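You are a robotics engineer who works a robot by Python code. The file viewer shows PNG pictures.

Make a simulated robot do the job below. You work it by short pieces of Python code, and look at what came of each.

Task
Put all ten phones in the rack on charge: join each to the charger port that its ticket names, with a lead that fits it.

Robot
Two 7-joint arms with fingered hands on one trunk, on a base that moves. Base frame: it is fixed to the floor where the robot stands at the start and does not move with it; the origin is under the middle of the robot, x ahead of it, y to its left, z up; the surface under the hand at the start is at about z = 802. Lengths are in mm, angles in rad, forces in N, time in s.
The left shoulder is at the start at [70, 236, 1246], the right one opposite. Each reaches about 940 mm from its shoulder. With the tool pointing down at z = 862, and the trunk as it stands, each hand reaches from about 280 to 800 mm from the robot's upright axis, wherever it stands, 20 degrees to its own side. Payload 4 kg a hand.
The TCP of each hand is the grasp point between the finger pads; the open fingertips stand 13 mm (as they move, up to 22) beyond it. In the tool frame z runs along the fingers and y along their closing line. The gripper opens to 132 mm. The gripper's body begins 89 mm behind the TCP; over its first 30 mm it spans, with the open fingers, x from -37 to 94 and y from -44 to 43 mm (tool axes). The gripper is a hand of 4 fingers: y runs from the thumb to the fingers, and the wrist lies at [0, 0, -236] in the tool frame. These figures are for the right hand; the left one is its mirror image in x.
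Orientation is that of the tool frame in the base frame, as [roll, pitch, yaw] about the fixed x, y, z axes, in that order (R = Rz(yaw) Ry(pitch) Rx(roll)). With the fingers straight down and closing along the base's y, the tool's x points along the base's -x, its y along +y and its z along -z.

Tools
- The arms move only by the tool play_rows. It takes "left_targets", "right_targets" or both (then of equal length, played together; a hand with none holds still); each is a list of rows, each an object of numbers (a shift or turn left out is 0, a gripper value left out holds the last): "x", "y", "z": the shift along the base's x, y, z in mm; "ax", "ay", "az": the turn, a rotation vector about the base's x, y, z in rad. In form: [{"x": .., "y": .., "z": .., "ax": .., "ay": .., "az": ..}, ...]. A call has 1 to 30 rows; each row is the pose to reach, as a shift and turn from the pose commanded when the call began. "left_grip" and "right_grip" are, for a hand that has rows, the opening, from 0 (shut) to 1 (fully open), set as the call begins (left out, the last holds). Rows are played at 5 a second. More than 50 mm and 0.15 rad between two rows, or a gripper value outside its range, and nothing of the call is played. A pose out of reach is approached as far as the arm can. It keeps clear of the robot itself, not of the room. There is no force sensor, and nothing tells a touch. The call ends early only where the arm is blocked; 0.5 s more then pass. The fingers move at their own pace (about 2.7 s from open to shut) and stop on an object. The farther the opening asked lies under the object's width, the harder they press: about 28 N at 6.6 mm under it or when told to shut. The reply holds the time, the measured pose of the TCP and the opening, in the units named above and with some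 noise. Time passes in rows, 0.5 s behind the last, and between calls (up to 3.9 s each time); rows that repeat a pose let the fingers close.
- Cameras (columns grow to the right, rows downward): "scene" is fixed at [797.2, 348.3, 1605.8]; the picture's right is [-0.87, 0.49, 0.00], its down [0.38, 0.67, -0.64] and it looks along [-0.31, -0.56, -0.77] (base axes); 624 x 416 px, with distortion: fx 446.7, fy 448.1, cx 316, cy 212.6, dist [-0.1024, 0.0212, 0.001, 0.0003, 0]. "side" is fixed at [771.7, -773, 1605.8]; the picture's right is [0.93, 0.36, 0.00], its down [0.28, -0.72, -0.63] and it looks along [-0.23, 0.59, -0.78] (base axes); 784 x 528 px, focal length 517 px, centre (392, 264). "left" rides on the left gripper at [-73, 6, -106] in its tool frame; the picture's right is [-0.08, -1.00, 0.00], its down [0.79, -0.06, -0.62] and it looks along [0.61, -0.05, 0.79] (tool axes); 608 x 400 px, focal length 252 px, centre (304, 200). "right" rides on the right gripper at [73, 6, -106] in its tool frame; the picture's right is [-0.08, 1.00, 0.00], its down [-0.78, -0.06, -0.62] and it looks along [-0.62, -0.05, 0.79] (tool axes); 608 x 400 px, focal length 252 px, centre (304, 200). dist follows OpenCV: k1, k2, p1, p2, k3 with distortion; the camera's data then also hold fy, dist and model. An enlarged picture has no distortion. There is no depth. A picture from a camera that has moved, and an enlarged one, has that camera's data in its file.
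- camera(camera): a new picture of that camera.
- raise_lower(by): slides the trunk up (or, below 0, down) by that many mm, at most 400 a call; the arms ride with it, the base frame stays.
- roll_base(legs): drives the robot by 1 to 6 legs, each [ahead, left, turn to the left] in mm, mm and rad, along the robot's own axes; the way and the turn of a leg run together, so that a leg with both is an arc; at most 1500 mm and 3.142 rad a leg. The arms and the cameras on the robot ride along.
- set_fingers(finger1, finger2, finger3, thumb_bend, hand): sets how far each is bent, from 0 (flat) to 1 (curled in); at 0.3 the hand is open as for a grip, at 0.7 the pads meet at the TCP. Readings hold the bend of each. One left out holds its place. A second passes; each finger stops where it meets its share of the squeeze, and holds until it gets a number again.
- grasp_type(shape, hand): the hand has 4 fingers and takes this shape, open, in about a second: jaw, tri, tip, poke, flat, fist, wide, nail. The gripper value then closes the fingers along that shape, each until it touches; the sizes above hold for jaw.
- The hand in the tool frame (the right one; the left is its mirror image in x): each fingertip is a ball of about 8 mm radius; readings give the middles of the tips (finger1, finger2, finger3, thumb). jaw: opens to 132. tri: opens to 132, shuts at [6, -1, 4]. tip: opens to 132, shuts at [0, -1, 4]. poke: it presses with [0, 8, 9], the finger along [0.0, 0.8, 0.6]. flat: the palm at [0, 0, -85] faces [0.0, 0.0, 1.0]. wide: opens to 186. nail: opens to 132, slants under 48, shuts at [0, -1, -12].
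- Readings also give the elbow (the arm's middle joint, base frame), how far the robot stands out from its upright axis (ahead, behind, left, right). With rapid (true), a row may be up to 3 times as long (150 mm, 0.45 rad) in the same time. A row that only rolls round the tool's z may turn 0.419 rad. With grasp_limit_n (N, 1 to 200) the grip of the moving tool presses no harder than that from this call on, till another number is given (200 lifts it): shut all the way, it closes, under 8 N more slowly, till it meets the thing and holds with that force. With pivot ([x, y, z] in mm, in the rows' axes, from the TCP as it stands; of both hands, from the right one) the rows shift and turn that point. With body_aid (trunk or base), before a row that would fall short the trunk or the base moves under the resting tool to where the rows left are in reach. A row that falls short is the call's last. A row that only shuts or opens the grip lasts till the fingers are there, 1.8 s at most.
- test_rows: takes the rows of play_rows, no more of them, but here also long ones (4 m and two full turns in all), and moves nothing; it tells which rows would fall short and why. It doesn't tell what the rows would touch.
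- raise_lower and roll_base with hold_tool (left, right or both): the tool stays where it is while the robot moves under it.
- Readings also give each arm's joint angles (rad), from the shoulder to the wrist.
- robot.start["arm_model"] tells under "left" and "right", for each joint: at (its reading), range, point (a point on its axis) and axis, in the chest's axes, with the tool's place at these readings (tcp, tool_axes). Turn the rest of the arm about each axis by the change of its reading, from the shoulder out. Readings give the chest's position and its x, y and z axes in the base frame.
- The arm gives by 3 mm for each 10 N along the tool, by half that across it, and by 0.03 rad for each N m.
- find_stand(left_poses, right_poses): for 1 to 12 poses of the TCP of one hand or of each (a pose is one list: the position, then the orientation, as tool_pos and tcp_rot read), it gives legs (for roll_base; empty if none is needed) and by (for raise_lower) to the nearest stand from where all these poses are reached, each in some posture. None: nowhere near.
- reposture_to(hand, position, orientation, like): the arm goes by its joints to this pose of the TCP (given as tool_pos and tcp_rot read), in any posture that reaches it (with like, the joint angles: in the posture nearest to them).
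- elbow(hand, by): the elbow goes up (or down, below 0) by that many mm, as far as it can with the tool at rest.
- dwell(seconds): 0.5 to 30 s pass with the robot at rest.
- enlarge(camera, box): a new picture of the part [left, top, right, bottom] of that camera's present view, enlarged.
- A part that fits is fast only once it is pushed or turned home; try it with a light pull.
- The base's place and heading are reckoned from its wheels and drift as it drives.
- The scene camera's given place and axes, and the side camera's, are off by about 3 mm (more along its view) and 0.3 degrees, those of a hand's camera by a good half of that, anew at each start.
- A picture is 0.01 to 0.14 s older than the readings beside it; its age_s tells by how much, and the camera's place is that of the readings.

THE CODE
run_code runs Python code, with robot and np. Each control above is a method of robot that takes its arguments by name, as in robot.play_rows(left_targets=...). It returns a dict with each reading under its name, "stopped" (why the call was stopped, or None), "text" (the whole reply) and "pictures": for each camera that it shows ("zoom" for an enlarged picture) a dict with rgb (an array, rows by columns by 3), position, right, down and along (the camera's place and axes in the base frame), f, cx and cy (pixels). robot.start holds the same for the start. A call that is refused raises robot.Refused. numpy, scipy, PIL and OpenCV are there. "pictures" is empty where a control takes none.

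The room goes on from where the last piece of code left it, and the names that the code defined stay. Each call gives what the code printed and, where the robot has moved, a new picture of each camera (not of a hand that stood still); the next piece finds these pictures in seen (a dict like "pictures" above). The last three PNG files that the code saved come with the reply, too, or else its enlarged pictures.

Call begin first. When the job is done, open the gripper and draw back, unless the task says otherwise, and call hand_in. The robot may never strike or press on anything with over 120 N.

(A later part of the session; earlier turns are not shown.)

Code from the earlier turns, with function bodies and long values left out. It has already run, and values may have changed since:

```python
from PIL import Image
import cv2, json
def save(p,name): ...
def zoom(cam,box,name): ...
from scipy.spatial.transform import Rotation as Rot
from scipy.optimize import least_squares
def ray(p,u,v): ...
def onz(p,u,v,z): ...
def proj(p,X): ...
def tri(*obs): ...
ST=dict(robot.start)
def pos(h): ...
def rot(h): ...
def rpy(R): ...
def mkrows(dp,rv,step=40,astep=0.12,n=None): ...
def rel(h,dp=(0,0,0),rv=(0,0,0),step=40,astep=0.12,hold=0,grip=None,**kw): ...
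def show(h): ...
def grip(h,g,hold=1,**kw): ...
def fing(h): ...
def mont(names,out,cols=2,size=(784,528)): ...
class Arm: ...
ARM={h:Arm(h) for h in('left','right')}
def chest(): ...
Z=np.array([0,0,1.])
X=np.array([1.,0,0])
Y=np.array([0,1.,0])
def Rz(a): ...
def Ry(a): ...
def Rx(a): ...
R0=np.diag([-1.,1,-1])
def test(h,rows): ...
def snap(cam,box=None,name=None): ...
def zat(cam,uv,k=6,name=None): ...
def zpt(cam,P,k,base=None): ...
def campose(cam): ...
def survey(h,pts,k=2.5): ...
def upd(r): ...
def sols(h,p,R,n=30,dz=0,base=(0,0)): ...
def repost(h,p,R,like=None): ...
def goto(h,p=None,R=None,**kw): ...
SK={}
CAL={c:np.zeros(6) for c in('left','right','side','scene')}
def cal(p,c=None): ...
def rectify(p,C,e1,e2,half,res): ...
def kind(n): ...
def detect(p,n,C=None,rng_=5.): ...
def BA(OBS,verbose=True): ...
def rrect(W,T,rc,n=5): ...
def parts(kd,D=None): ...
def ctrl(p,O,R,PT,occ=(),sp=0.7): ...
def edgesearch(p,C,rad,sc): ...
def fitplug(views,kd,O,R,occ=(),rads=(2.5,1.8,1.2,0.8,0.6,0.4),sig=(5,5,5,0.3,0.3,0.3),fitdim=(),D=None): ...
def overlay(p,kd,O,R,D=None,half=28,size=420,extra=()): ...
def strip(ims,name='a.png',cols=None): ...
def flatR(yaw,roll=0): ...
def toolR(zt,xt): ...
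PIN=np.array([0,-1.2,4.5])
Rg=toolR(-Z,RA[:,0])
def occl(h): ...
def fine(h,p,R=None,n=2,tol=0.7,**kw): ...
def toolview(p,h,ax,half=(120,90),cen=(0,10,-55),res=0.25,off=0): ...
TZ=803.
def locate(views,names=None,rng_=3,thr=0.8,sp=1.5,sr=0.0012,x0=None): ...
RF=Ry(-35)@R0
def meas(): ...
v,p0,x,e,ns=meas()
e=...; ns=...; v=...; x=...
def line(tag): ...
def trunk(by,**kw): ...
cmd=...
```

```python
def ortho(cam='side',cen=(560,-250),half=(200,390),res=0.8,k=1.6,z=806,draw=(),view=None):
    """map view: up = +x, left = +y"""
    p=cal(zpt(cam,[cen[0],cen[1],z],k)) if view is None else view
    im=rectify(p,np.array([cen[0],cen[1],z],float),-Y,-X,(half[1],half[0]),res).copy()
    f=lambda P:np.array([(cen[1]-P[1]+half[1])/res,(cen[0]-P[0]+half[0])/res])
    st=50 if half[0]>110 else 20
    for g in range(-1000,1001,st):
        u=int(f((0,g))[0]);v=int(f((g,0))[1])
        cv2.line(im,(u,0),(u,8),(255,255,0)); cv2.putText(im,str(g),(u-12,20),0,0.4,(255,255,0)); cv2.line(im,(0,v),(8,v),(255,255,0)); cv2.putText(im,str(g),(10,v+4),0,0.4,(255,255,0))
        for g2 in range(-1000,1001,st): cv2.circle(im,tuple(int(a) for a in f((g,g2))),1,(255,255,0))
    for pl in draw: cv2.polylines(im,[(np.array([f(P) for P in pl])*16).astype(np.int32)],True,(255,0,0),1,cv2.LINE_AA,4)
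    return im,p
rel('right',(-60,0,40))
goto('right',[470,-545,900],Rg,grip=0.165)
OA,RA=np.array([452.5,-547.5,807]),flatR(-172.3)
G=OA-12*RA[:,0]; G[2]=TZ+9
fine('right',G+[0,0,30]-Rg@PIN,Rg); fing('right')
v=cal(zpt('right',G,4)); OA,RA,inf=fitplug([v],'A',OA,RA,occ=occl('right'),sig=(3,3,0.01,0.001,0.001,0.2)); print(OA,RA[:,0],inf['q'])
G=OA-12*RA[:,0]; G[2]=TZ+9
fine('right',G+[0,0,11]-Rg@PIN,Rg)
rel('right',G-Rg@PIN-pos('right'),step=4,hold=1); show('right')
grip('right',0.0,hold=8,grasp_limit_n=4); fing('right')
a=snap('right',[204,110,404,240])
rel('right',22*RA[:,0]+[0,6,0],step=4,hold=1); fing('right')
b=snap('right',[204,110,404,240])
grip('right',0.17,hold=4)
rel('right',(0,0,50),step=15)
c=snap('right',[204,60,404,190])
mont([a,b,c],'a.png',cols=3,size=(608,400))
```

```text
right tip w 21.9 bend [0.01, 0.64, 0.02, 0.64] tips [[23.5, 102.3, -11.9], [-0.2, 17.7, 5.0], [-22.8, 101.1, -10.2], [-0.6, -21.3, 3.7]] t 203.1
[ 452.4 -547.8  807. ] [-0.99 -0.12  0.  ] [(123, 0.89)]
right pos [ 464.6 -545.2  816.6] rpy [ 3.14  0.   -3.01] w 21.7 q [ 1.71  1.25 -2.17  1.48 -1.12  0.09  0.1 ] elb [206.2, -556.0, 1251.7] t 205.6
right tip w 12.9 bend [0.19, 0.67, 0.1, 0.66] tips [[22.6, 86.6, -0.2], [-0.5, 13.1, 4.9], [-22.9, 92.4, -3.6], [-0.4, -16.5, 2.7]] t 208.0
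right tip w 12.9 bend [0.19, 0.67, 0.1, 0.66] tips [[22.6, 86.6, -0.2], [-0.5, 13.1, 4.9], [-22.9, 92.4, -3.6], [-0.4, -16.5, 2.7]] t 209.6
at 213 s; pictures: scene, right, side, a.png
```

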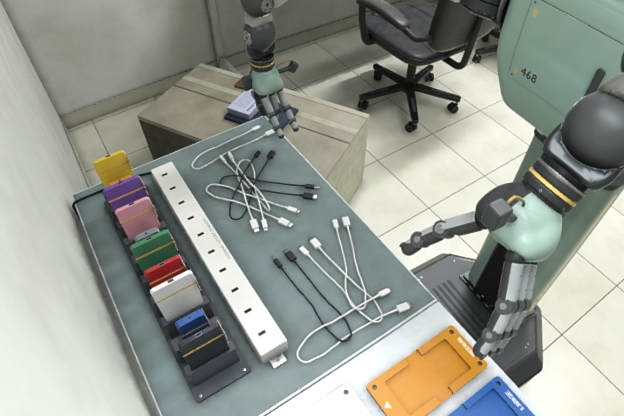

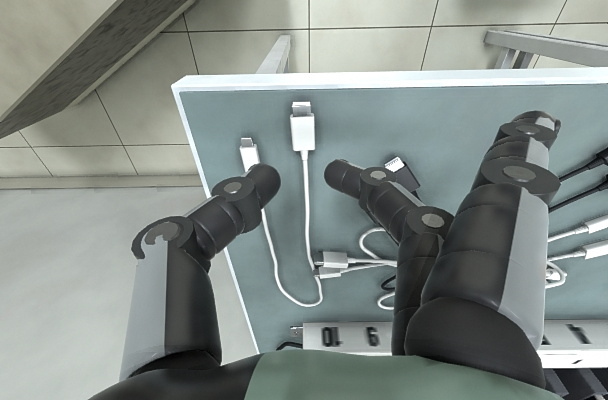

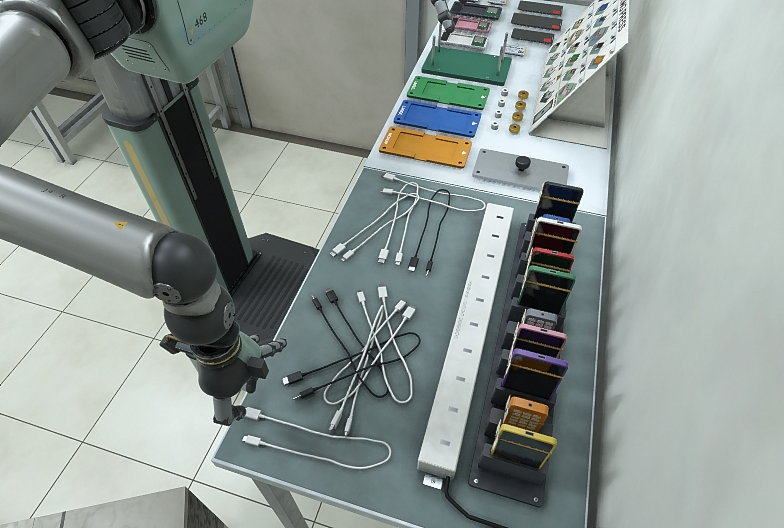

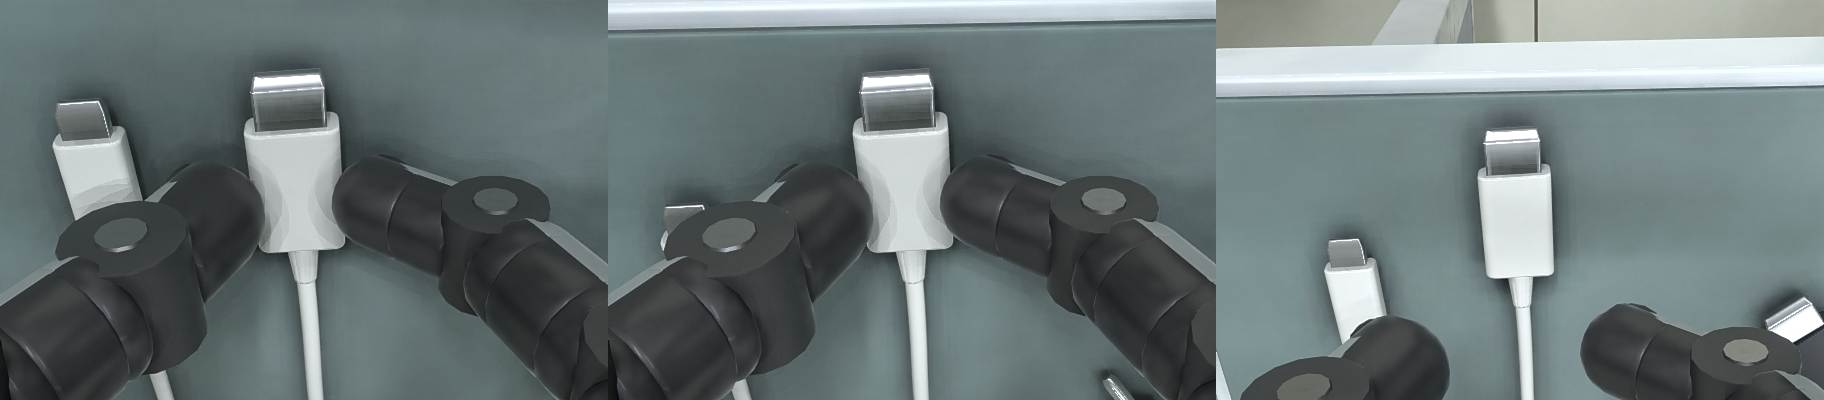

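```python
NPIN=np.array([0,-1.0,-11.7])
upd(robot.grasp_type(shape='nail',hand='right')); grip('right',0.19,hold=12,grasp_limit_n=200); fing('right')
OA=OA+22*RA[:,0]+[0,6,0]
G=OA-6*RA[:,0]; G[2]=TZ+8.7
fine('right',G+[0,0,25]-Rg@NPIN,Rg)
v=cal(zpt('right',G,4)); OA,RA,inf=fitplug([v],'A',OA,RA,occ=occl('right'),sig=(3,3,0.01,0.001,0.001,0.2)); print(OA,RA[:,0],inf['q'])
o1=overlay(v,'A',OA,RA)
G=OA-6*RA[:,0]; G[2]=TZ+8.7; Rg=toolR(-Z,RA[:,0])
fine('right',G+[0,0,9]-Rg@NPIN,Rg)
rel('right',G+[0,0,-2]-Rg@NPIN-pos('right'),step=4,hold=1); show('right'); print(G-Rg@NPIN)
a=snap('right',[204,120,404,252])
grip('right',0.0,hold=8,grasp_limit_n=5); fing('right')
b=snap('right',[204,120,404,252])
rel('right',(0,0,40),step=8,hold=1); fing('right')
c=snap('right',[204,120,404,252]); d=zpt('side',pos('right'),6)
mont([a,b,c,d],'a.png',size=(608,400))
```

```text
right nail w 26.0 bend [0.01, 0.68, 0.01, 0.51] tips [[22.5, 102.8, -12.6], [0.3, 21.0, -11.0], [-23.5, 103.1, -12.6], [0.2, -22.1, -13.9]] t 218.6
[ 432.31 -543.78  807.  ] [-0.99 -0.11  0.  ] [(114, 0.89)]
right pos [ 437.8 -543.8  799.3] rpy [ 3.14 -0.   -3.03] w 26.0 q [ 1.73  1.31 -2.22  1.56 -1.08  0.05  0.14] elb [185.7, -564.2, 1244.2] t 223.0
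[ 438.16 -542.14  800.  ]
right nail w 11.7 bend [0.08, 0.72, 0.07, 0.55] tips [[22.7, 95.4, -6.1], [0.3, 12.7, -11.4], [-22.1, 95.8, -6.9], [0.0, -16.6, -12.7]] t 224.9
right nail w 11.6 bend [0.13, 0.72, 0.11, 0.55] tips [[23.7, 90.7, -3.5], [0.3, 12.7, -11.4], [-23.0, 91.4, -3.6], [0.0, -16.6, -12.7]] t 228.8
at 229 s; pictures: scene, right, side, a.png
```

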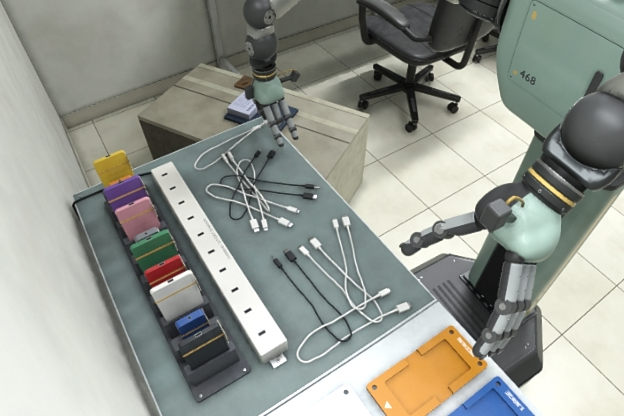

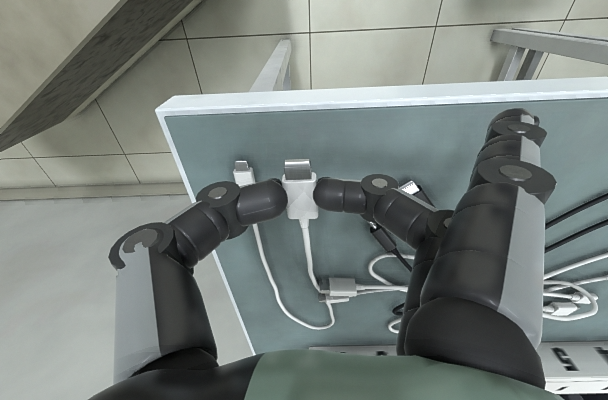

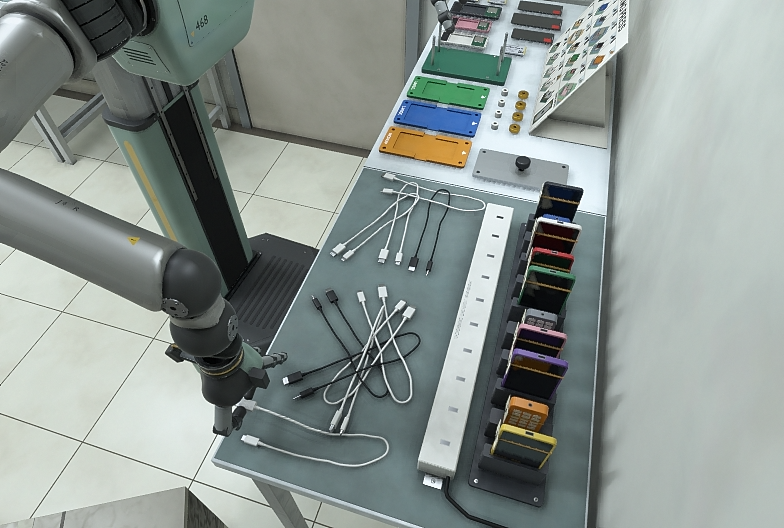

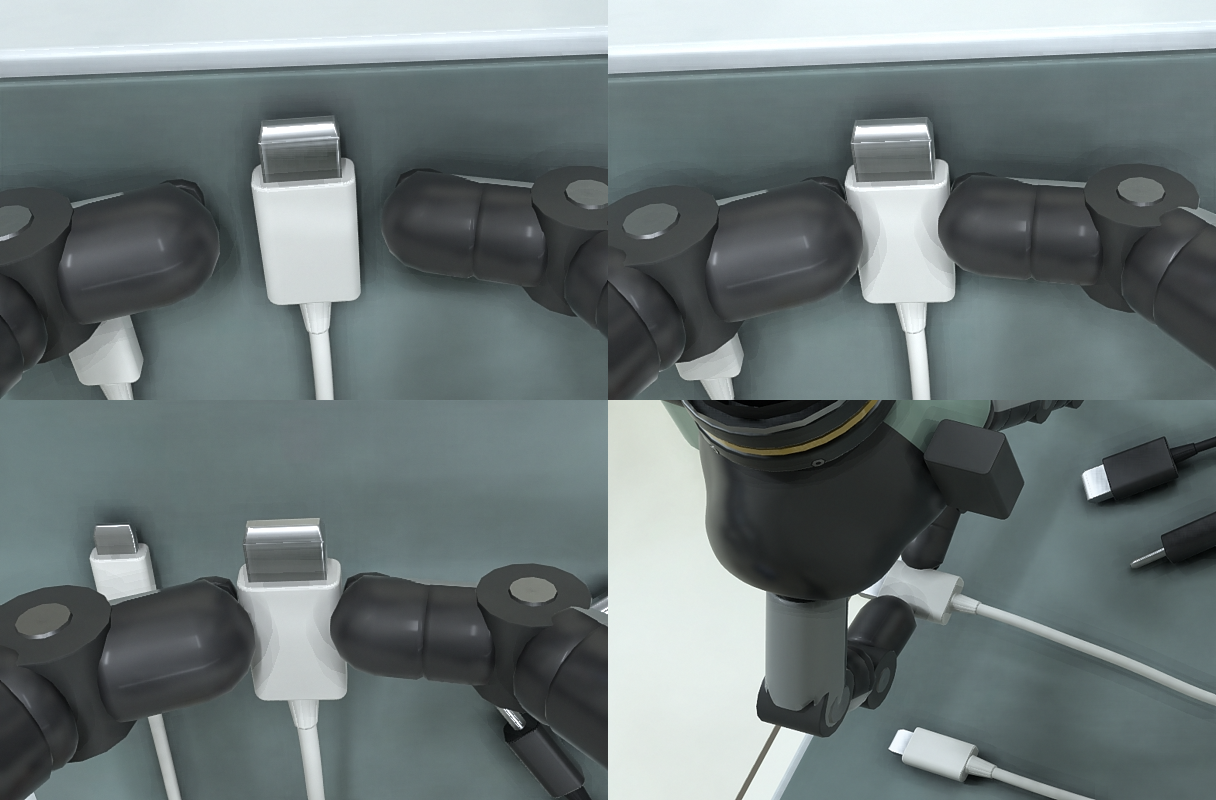

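```python
goto('right',[510,-540,1020],step=25); fing('right'); show('right')
a=zpt('side',[520,-540,930],2.2)
rel('right',(0,60,30),(0,0,np.radians(-125)),astep=0.1); fing('right'); show('right')
b=zpt('side',[520,-520,930],2.2)
mont([a,b],'a.png',size=(784,528))
```

```text
right nail w 11.6 bend [0.13, 0.72, 0.11, 0.55] tips [[23.7, 90.7, -3.5], [0.3, 12.7, -11.4], [-23.0, 91.4, -3.6], [0.0, -16.6, -12.7]] t 231.1
right pos [ 507.5 -540.  1017.1] rpy [ 3.14 -0.   -3.03] w 11.6 q [ 2.29  1.1  -2.38  1.42 -1.48  0.32  0.1 ] elb [219.7, -534.5, 1346.2] t 231.1
right nail w 11.6 bend [0.13, 0.72, 0.11, 0.55] tips [[23.7, 90.7, -3.5], [0.3, 12.7, -11.4], [-23.0, 91.4, -3.6], [0.0, -16.6, -12.7]] t 236.7
right pos [ 510.1 -479.3 1047.5] rpy [-3.14  0.    1.07] w 11.6 q [ 2.37  1.03 -2.39  1.57 -1.48  0.38  2.47] elb [224.6, -523.2, 1373.9] t 236.7
at 237 s; pictures: scene, right, side, a.png
```

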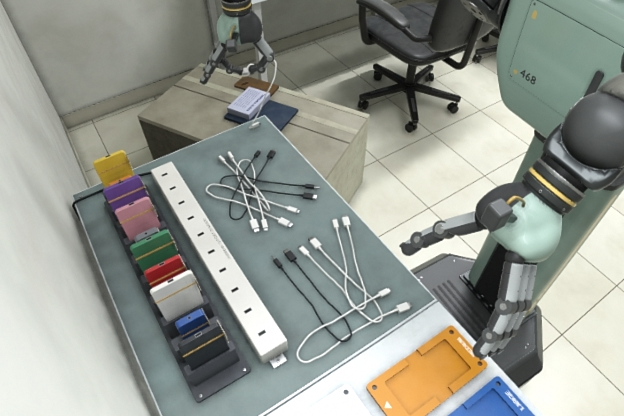

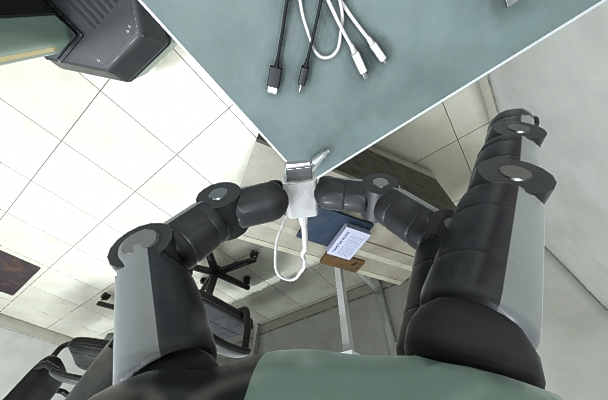

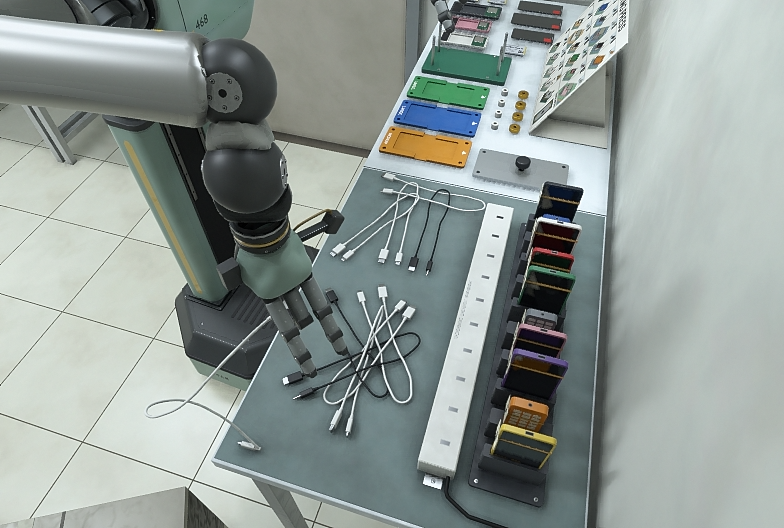

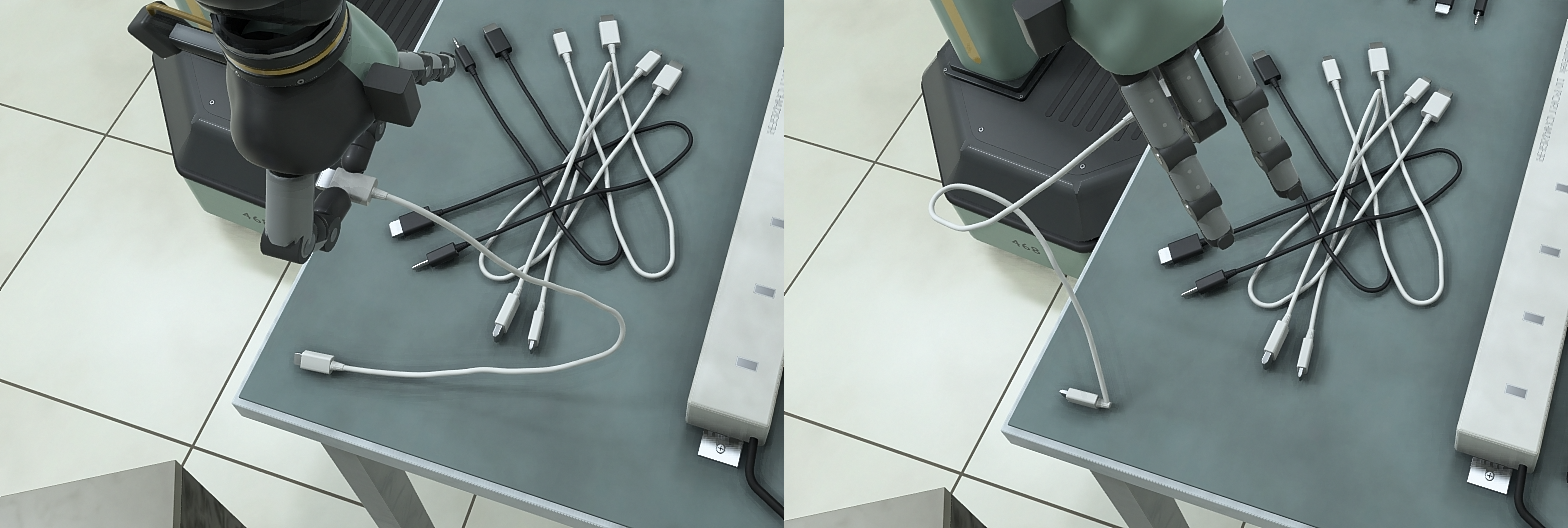

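```python
a=zpt('side',[465,-575,815],10)
xt=rot('right')[:,0]; hz=np.array([xt[0],xt[1],0]); hz/=np.linalg.norm(hz)
Rh=toolR(hz,Z)
goto('right',[540,-400,1320],Rh,step=20,astep=0.07); upd(robot.dwell(seconds=2)); fing('right'); show('right')
b=zpt('scene',[530,-420,1100],1.8)
c=zpt('side',[530,-420,1100],1.8)
mont([a,b,c],'a.png',size=(784,528))
```

```text
right nail w 11.2 bend [0.13, 0.73, 0.13, 0.55] tips [[23.7, 90.7, -3.5], [0.1, 11.9, -10.4], [-23.6, 91.3, -3.4], [0.0, -16.6, -12.7]] t 245.9
right pos [ 539.2 -398.3 1320.8] rpy [-1.31 -1.57 -0.77] w 11.2 q [ 2.87  1.7  -2.44  1.67 -0.55  1.    3.  ] elb [87.3, -583.3, 1217.5] t 245.9
at 246 s; pictures: scene, right, side, a.png
```

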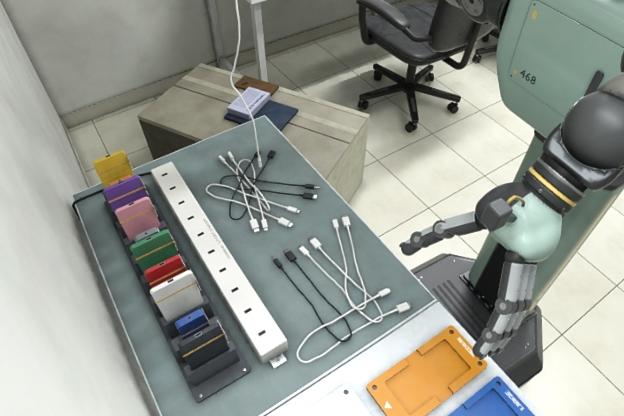

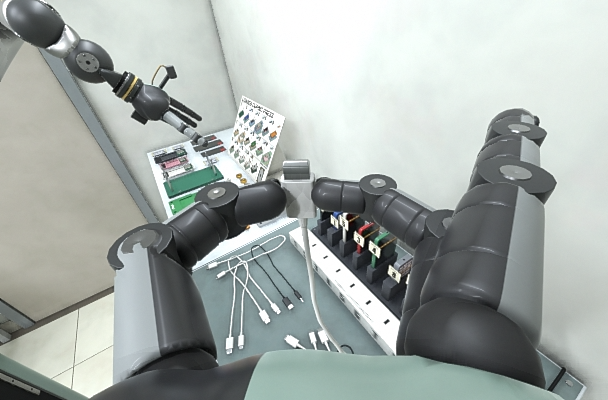

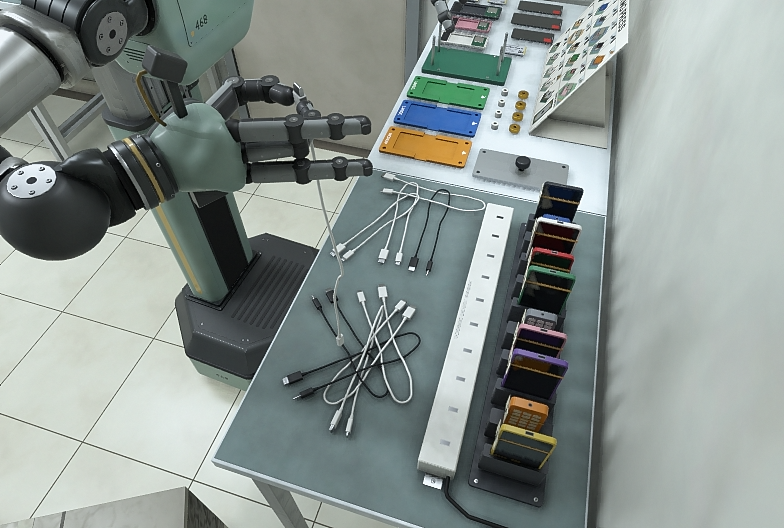

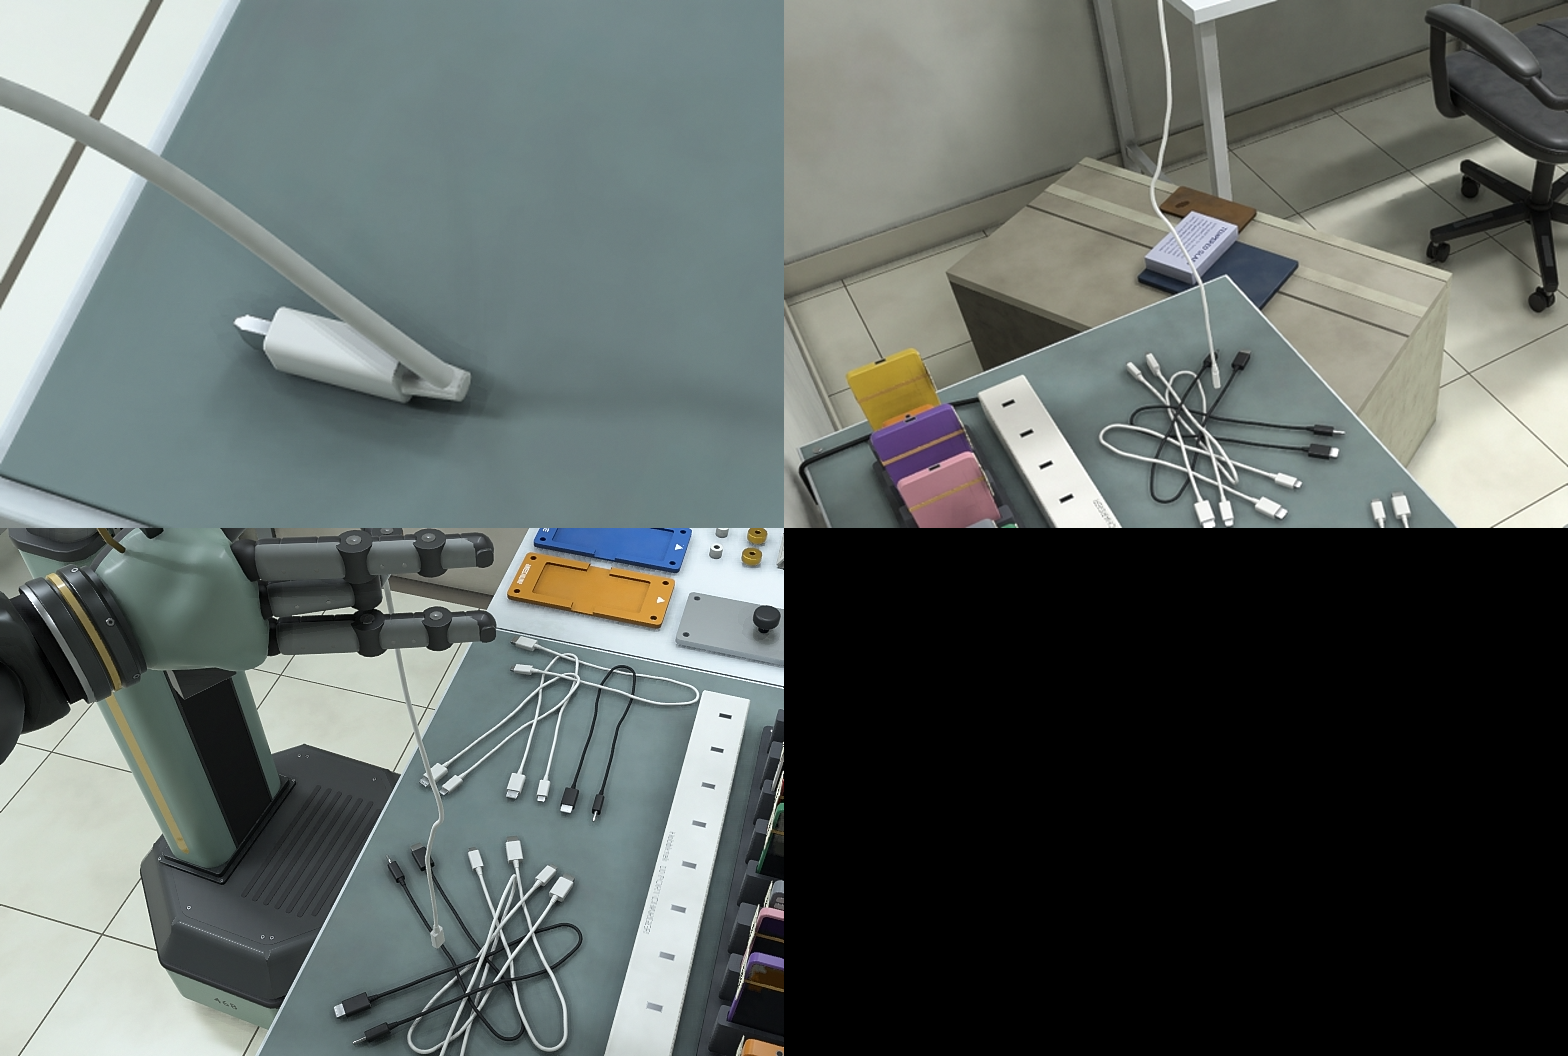

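```python
goto('right',[540,-160,1345],Rh,step=15); show('right')
upd(robot.grasp_type(shape='tip',hand='left'))
AL=58
def RFl(al=AL,yaw=4.1): return Rz(yaw)@Ry(-(90-al))@Rz(180)@R0
test('left',[dict(az=np.pi/2),dict(az=np.pi*0.99)]); test('left',[dict(az=-np.pi/2),dict(az=-np.pi*0.99)])
print([l for l in ST['text'].split('\n') if 'allow' in l]); show('left')
upd(robot.dwell(seconds=3))
a=cal(zpt('side',[540,-160,900],4)); b=cal(zpt('scene',[540,-160,900],4))
upd(robot.dwell(seconds=0.5))
c=cal(zpt('side',[540,-160,900],4)); d=cal(zpt('scene',[540,-160,900],4))
mont([a,b,c,d],'a.png',size=(784,528))
```

```text
SHORT right [  2.6 218.4  24.2] 0.006 [ 2.98  1.73 -2.52  1.73 -0.58  0.94  3.  ]
right pos [ 537.4 -378.4 1320.8] rpy [ 0.94 -1.57 -3.02] w 11.2 q [ 2.98  1.73 -2.52  1.73 -0.58  0.94  3.  ] elb [89.0, -585.9, 1207.3] t 246.7
left hand would fall short: row 2 (row 2: joint 3, 5 at its end (1 is at the shoulder); short by 1.0 mm and 1.449 rad; no clear posture reaches the last pose from here; it does with the base 71.0 mm ahead and 71.0 to the left; it does with the tool turned by [-0.209, 0.0, 0.157] rad about the base axes; with body_aid the robot looks for a place from which the rows are in reach)
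left fingertips at the last pose, as now bent (base frame): [[522.0, 97.0, 1173.0], [530.0, 125.0, 1145.0], [558.0, 96.0, 1145.0], [536.0, 275.0, 1147.0]]
left hand would fall short: row 1, 2 (row 1: joint 3, 7 at its end (1 is at the shoulder); short by 2.0 mm and 0.489 rad; no clear posture reaches the last pose from here; it does with the base 71.0 mm ahead and 71.0 to the left; it does with the tool turned by [-0.209, 0.0, 0.157] rad about the base axes; with body_aid the robot looks for a place from which the rows are in reach)
left fingertips at the last pose, as now bent (base frame): [[528.0, 96.0, 1173.0], [535.0, 125.0, 1145.0], [564.0, 97.0, 1145.0], [531.0, 275.0, 1147.0]]
[]
left pos [ 534.9  199.2 1149.5] rpy [-3.14  0.67  3.14] w 131.9 q [ 2.44  0.81 -2.    2.31 -1.26 -0.09 -1.68] elb [247.8, 465.9, 1437.7] t 248.0
at 252 s; pictures: scene, right, side, a.png
```

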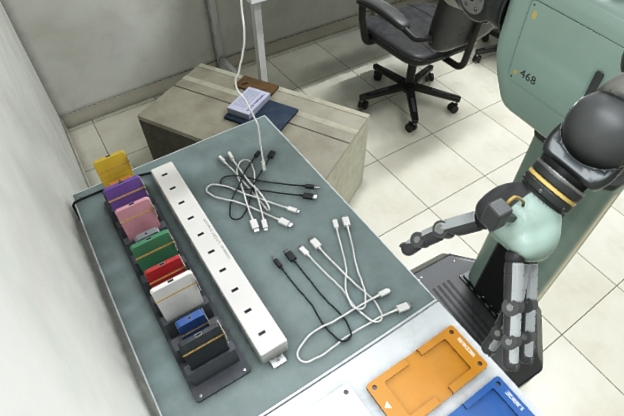

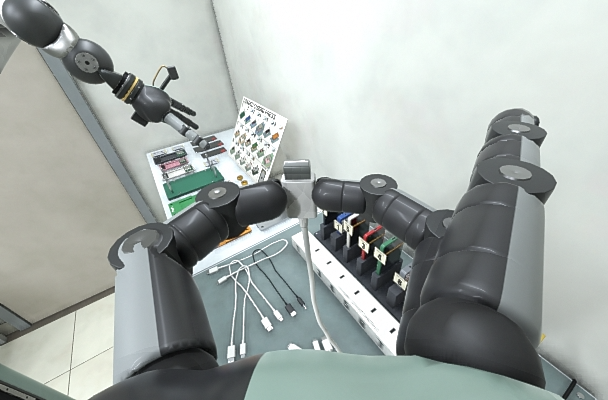

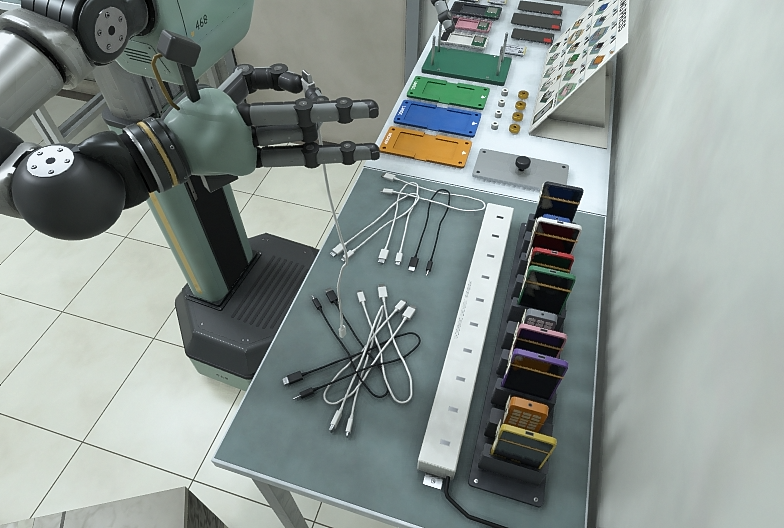

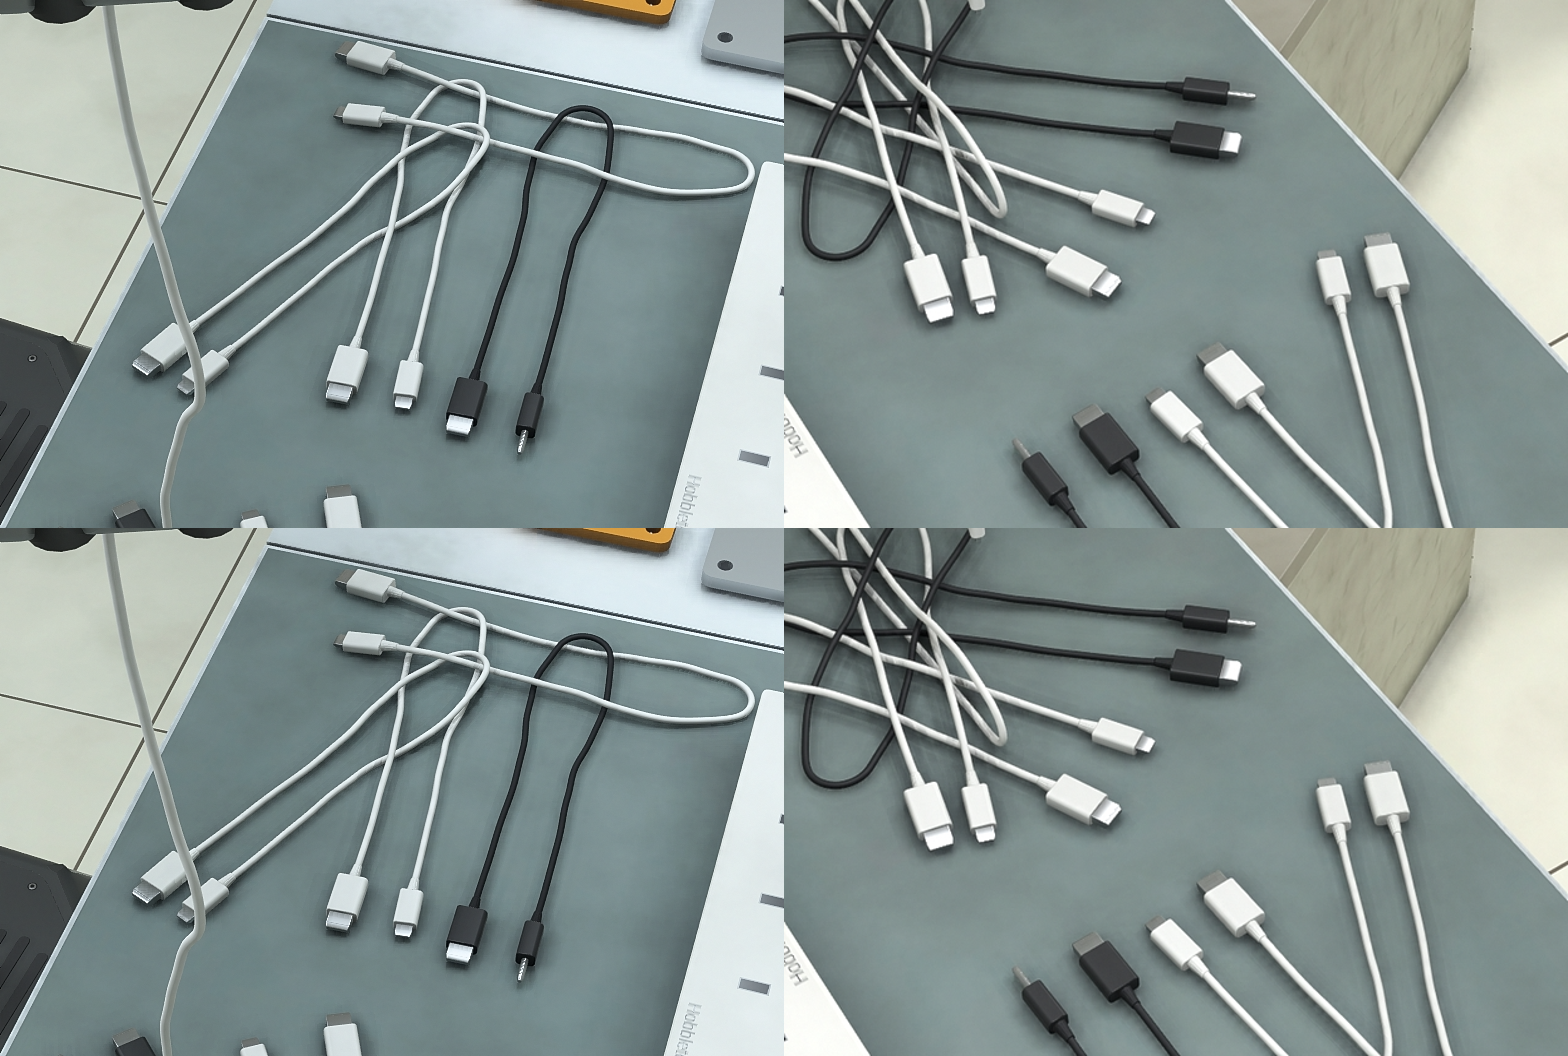

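```python
def ikq(h,p,R,q=None,dz=0):
    c,C=chest(); q=ST[h+'_joint angles'] if q is None else q
    q,e,m=ARM[h].ik(C.T@(np.array(p,float)-c-[0,0,dz]),C.T@R,q); el=C@ARM[h].fk(q,True)[2][3]+c+[0,0,dz]
    return q,round(e,1),round(m,2),el.round()
def Rhang(yaw,pitch,roll=0):
    zt=Rz(yaw)@Ry(pitch)@X; R=toolR(zt,Z); return Rot.from_rotvec(zt*np.radians(roll)).as_matrix()@R
for yaw in(45,70,90):
    for pitch in(0,25):
        for roll in(0,-40,-90):
            print(yaw,pitch,roll,*ikq('right',[520,-20,1345],Rhang(yaw,pitch,roll)))
print('left F')
for p in([520,0,900],[520,0,1330],[813,4,980],[716,-57,865]):
    for o in sols('left',p,RFl(),n=15)[:3]: print(p,o[0],round(o[1],2),o[2].round())
```

```text
45 0 0 [ 0.93  0.25 -0.05  2.39 -1.47 -0.64  3.  ] 110.4 0.0 [ 358. -320. 1071.]
45 0 -40 [ 1.03  0.55 -0.28  2.41 -1.22 -0.58  2.77] 0.0 0.1 [ 343. -409. 1118.]
45 0 -90 [ 1.76  1.07 -1.31  2.43 -0.45 -0.51  2.02] 0.0 0.08 [ 259. -524. 1293.]
45 25 0 [ 1.55  0.58 -0.55  2.18 -1.47 -0.26  3.  ] 273.3 0.0 [ 369. -412. 1269.]
45 25 -40 [ 1.63  0.64 -0.66  2.17 -1.47 -0.19  3.  ] 47.4 0.0 [ 357. -428. 1289.]
45 25 -90 [ 2.01  0.85 -1.18  2.2  -1.08 -0.07  2.35] 0.0 0.31 [ 291. -478. 1365.]
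70 0 0 [ 0.92  0.27  0.07  2.1  -1.46 -0.08  3.  ] 12.4 0.0 [ 354. -330. 1070.]
70 0 -40 [ 0.94  0.58 -0.19  2.14 -1.08  0.04  2.42] 0.0 0.38 [ 324. -422. 1099.]
70 0 -90 [ 1.69  1.13 -1.38  2.18 -0.18  0.18  1.79] 0.0 0.33 [ 245. -536. 1275.]
70 25 0 [ 1.4   0.55 -0.39  1.91 -1.47  0.11  3.  ] 96.1 0.0 [ 372. -408. 1226.]
70 25 -40 [ 1.55  0.76 -0.69  1.95 -1.22  0.25  2.63] 0.0 0.25 [ 336. -459. 1266.]
70 25 -90 [ 1.95  0.95 -1.3   2.   -0.78  0.39  1.89] 0.0 0.51 [ 277. -499. 1341.]
90 0 0 [ 1.03  0.44 -0.15  1.79 -1.33  0.4   2.84] 0.0 0.14 [ 357. -379. 1112.]
90 0 -40 [ 1.08  0.64 -0.38  1.83 -1.04  0.52  2.23] 0.0 0.43 [ 335. -433. 1138.]
90 0 -90 [ 1.65  1.01 -1.39  1.9  -0.12  0.68  1.73] 0.0 0.61 [ 279. -513. 1271.]
90 25 0 [ 1.55  0.64 -0.68  1.64 -1.37  0.55  2.9 ] 0.0 0.09 [ 361. -426. 1265.]
90 25 -40 [ 1.69  0.76 -0.96  1.69 -1.11  0.67  2.3 ] 0.0 0.36 [ 335. -456. 1298.]
90 25 -90 [ 1.96  0.86 -1.4   1.75 -0.72  0.79  1.6 ] 0.0 0.75 [ 298. -479. 1348.]
left F
[520, 0, 900] [ 1.81  0.04 -2.06  1.92 -1.24 -0.46  1.95] 0.22 [ 411.  222. 1316.]
[520, 0, 900] [ 0.44  0.18 -0.89  2.   -0.01 -1.83 -0.59] 0.18 [236. 273. 943.]
[520, 0, 1330] [ 2.73  0.11 -1.92  1.63 -1.31  0.57  1.54] 0.16 [ 219.  246. 1562.]
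[813, 4, 980] [ 1.32 -0.11 -0.76  0.57 -0.94 -1.06  0.01] 0.29 [ 407.  176. 1185.]
[813, 4, 980] [ 1.1  -0.15 -0.47  0.82 -0.43 -1.36 -0.61] 0.25 [ 386.  169. 1117.]
[716, -57, 865] [ 0.91 -0.08 -0.81  1.04 -0.72 -1.31 -0.02] 0.32 [ 355.  185. 1054.]
[716, -57, 865] [ 0.78 -0.12 -0.73  1.13 -0.16 -1.4  -0.61] 0.28 [ 326.  172. 1020.]
at 252 s; pictures: none, as the robot has not moved
```

```python
src2=r'''
def pos(h): return WR@np.array(ST[h+'_tool_pos'],float)+Wt
def rot(h): return WR@Rot.from_euler('xyz',ST[h+'_tcp_rot']).as_matrix()
def chest():
    C=np.array(ST['chest axes']).T; u,_,v=np.linalg.svd(C); return WR@np.array(ST['chest position'])+Wt,WR@u@v
def rel(h,dp=(0,0,0),rv=(0,0,0),step=40,astep=0.12,hold=0,grip=None,**kw):
    dp=WR.T@np.array(dp,float);rv=WR.T@np.array(rv,float)
    n=max(1,int(np.ceil(max(np.linalg.norm(dp)/step,np.linalg.norm(rv)/astep))))
    k=int(np.ceil((n+hold)/30))
    for i in range(k):
        rows=mkrows(dp/k,rv/k,n=int(np.ceil(n/k)))
        if i==k-1: rows+= [rows[-1]]*min(hold,30-len(rows))
        a={h+'_targets':rows}
        if grip is not None and i==0: a[h+'_grip']=float(grip)
        r=upd(robot.play_rows(**a,**kw))
        if r.get('stopped'): break
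    return r
def repost(h,p,R,like=None):
    a=dict(hand=h,position=[float(x) for x in WR.T@(np.array(p,float)-Wt)],orientation=rpy(WR.T@R))
    if like is not None: a['like']=[float(x) for x in like]
    try: return upd(robot.reposture_to(**a))
    except robot.Refused as e: print('REFUSED',e); return None
def cal(p,c=None):
    if p.get('caled'): return p
    c=CAL[p['cam']] if c is None else c
    B=np.array([p['right'],p['down'],p['along']]).T; u,_,v=np.linalg.svd(B); B=u@v
    q=dict(p); q['position']=p['position']+B@c[:3]; B=B@cv2.Rodrigues(np.array(c[3:6],float))[0]
    if p['cam'] in('left','right'): q['position']=WR@q['position']+Wt; B=WR@B
    q['right'],q['down'],q['along']=B.T; q['caled']=True; return q
def show(h):
    R=rot(h); print(h,'pos',pos(h).round(1),'z',R[:,2],'x',R[:,0],'w',ST[h+'_width'],'q',np.round(ST[h+'_joint angles'],2),'elb',np.round(ST[h+'_elbow']),'t',ST['t'])
def roll(ahead,left,turn=0):
    r=upd(robot.roll_base(legs=[[float(ahead),float(left),float(turn)]])); print('base',ST['robot x, y, heading']); return r
def register(h,pts,k=2.2,rng_=9,apply=True):
    """correct the drift from the sockets seen by a hand camera"""
    global WR,Wt
    vs=[cal(zpt(h,P,k)) for P in pts]
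    x,e,ns,ap=locate(vs,rng_=rng_,sp=15,sr=np.array([0.001,0.001,0.02]))
    print('register',x[:3],(x[3:]*1000).round(1),round(e,2),ns)
    if apply and len(set(ns))>=3 and e<0.6:
        M=Rz(np.degrees(x[5])); c=vs[0]['position']; WR=M@WR; Wt=M@(Wt-c)+c+x[:3]*[1,1,0]
    return vs
'''
WR=np.eye(3);Wt=np.zeros(3)
open('fit2.py','w').write(src2); exec(src2)
goto('right',[500,-330,1345],Rhang(75,10,-45),step=15,astep=0.07); show('right')
goto('right',[430,-60,1345],Rhang(85,15,-50),step=15,astep=0.07); show('right'); fing('right')
goto('left',[520,230,1050],Ry(-25)@R0); show('left')
test('left',[dict(zip(['ax','ay','az'],map(float,rot('left')[:,2]*a))) for a in(1.5,3.1)])
test('left',[dict(zip(['ax','ay','az'],map(float,-rot('left')[:,2]*a))) for a in(1.5,3.1)])
```

```text
right pos [ 499.  -331.3 1346.8] z [ 0.25  0.95 -0.18] x [-0.65  0.3   0.7 ] w 11.2 q [ 2.71  1.51 -2.25  1.69 -0.64  1.17  2.22] elb [ 105. -584. 1282.] t 254.8
right pos [ 431.9  -58.9 1345.3] z [ 0.09  0.96 -0.26] x [-0.75  0.24  0.62] w 9.8 q [ 2.44  1.22 -2.    2.2  -0.17  0.66  2.64] elb [ 174. -554. 1349.] t 259.8
right nail w 9.8 bend [0.13, 0.73, 0.13, 0.55] tips [[23.7, 90.7, -3.5], [0.9, 11.1, -11.4], [-23.6, 91.3, -3.4], [0.1, -16.1, -13.4]] t 259.8
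left pos [ 520.8  230.4 1050.5] z [ 0.42  0.   -0.91] x [-0.91 -0.   -0.42] w 131.9 q [ 2.27  0.86 -2.1   2.25 -1.21 -0.07 -1.8 ] elb [ 269.  480. 1395.] t 261.2
left hand would fall short: row 1, 2 (row 1: joint 3, 7 at its end (1 is at the shoulder); short by 1.0 mm and 0.227 rad; another posture of the arm reaches the last pose; with body_aid the robot looks for a place from which the rows are in reach)
left fingertips at the last pose, as now bent (base frame): [[499.0, 125.0, 1054.0], [526.0, 155.0, 1047.0], [541.0, 127.0, 1073.0], [520.0, 305.0, 1045.0]]
every row is in reach
left fingertips at the last pose, as now bent (base frame): [[491.0, 127.0, 1050.0], [520.0, 155.0, 1044.0], [533.0, 126.0, 1069.0], [526.0, 305.0, 1048.0]]
at 262 s; pictures: scene, right, left, side
```

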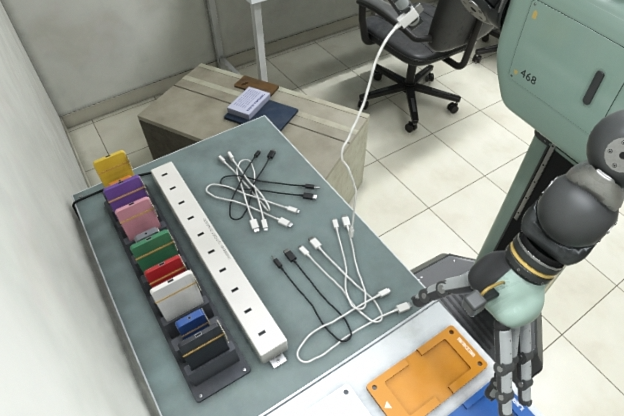

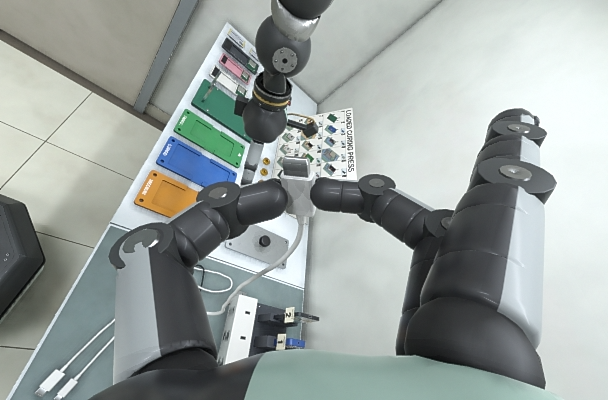

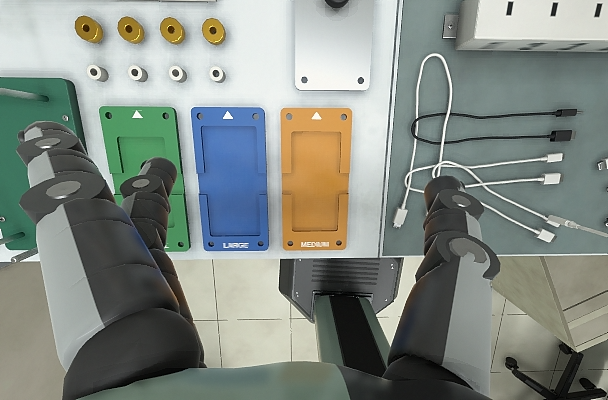

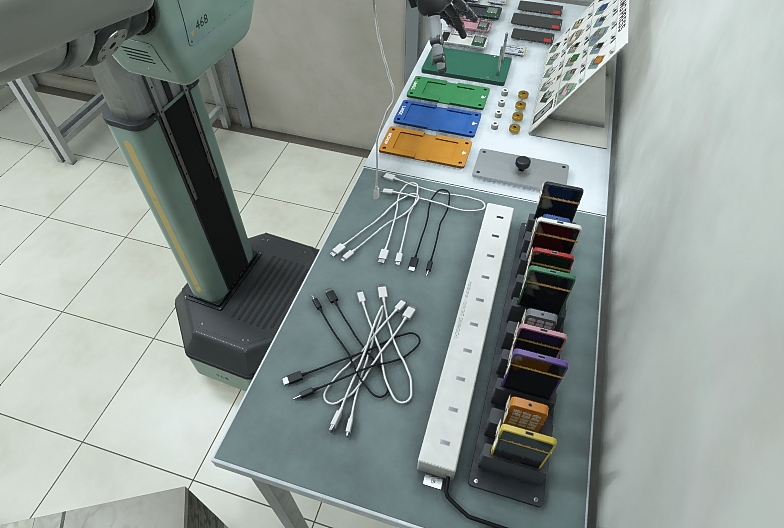

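```python
a=snap('right',[244,150,364,229])
rel('left',(0,0,0),-rot('left')[:,2]*np.pi,astep=0.4); show('left')
goto('left',[430,200,1000],RFl()); show('left')
roll(110,-30); 
fing('right'); b=snap('right',[244,150,364,229]); c=zpt('scene',pos('right'),5)
mont([a,b,c],'a.png',cols=3,size=(608,400))
```

```text
left pos [ 521.   230.4 1052.1] z [ 0.41  0.   -0.91] x [0.91 0.   0.41] w 131.9 q [ 2.21  0.88 -2.01  2.24 -1.27 -0.07  1.33] elb [ 273.  488. 1383.] t 265.4
SHORT left [-29.   -9.1 -14.8] 0.054 [ 1.98  0.86 -1.81  2.52 -1.46 -0.3   1.69]
left pos [ 459.   209.1 1014.8] z [ 0.49  0.02 -0.87] x [0.87 0.04 0.49] w 131.9 q [ 1.98  0.86 -1.81  2.52 -1.46 -0.3   1.69] elb [ 303.  476. 1337.] t 267.4
base [109.7, -32.9, 0.003]
right nail w 9.0 bend [0.13, 0.73, 0.13, 0.56] tips [[23.7, 90.7, -3.5], [0.6, 12.2, -10.1], [-23.6, 91.3, -3.4], [0.1, -16.1, -13.4]] t 269.1
at 270 s; pictures: scene, right, left, side, a.png
```

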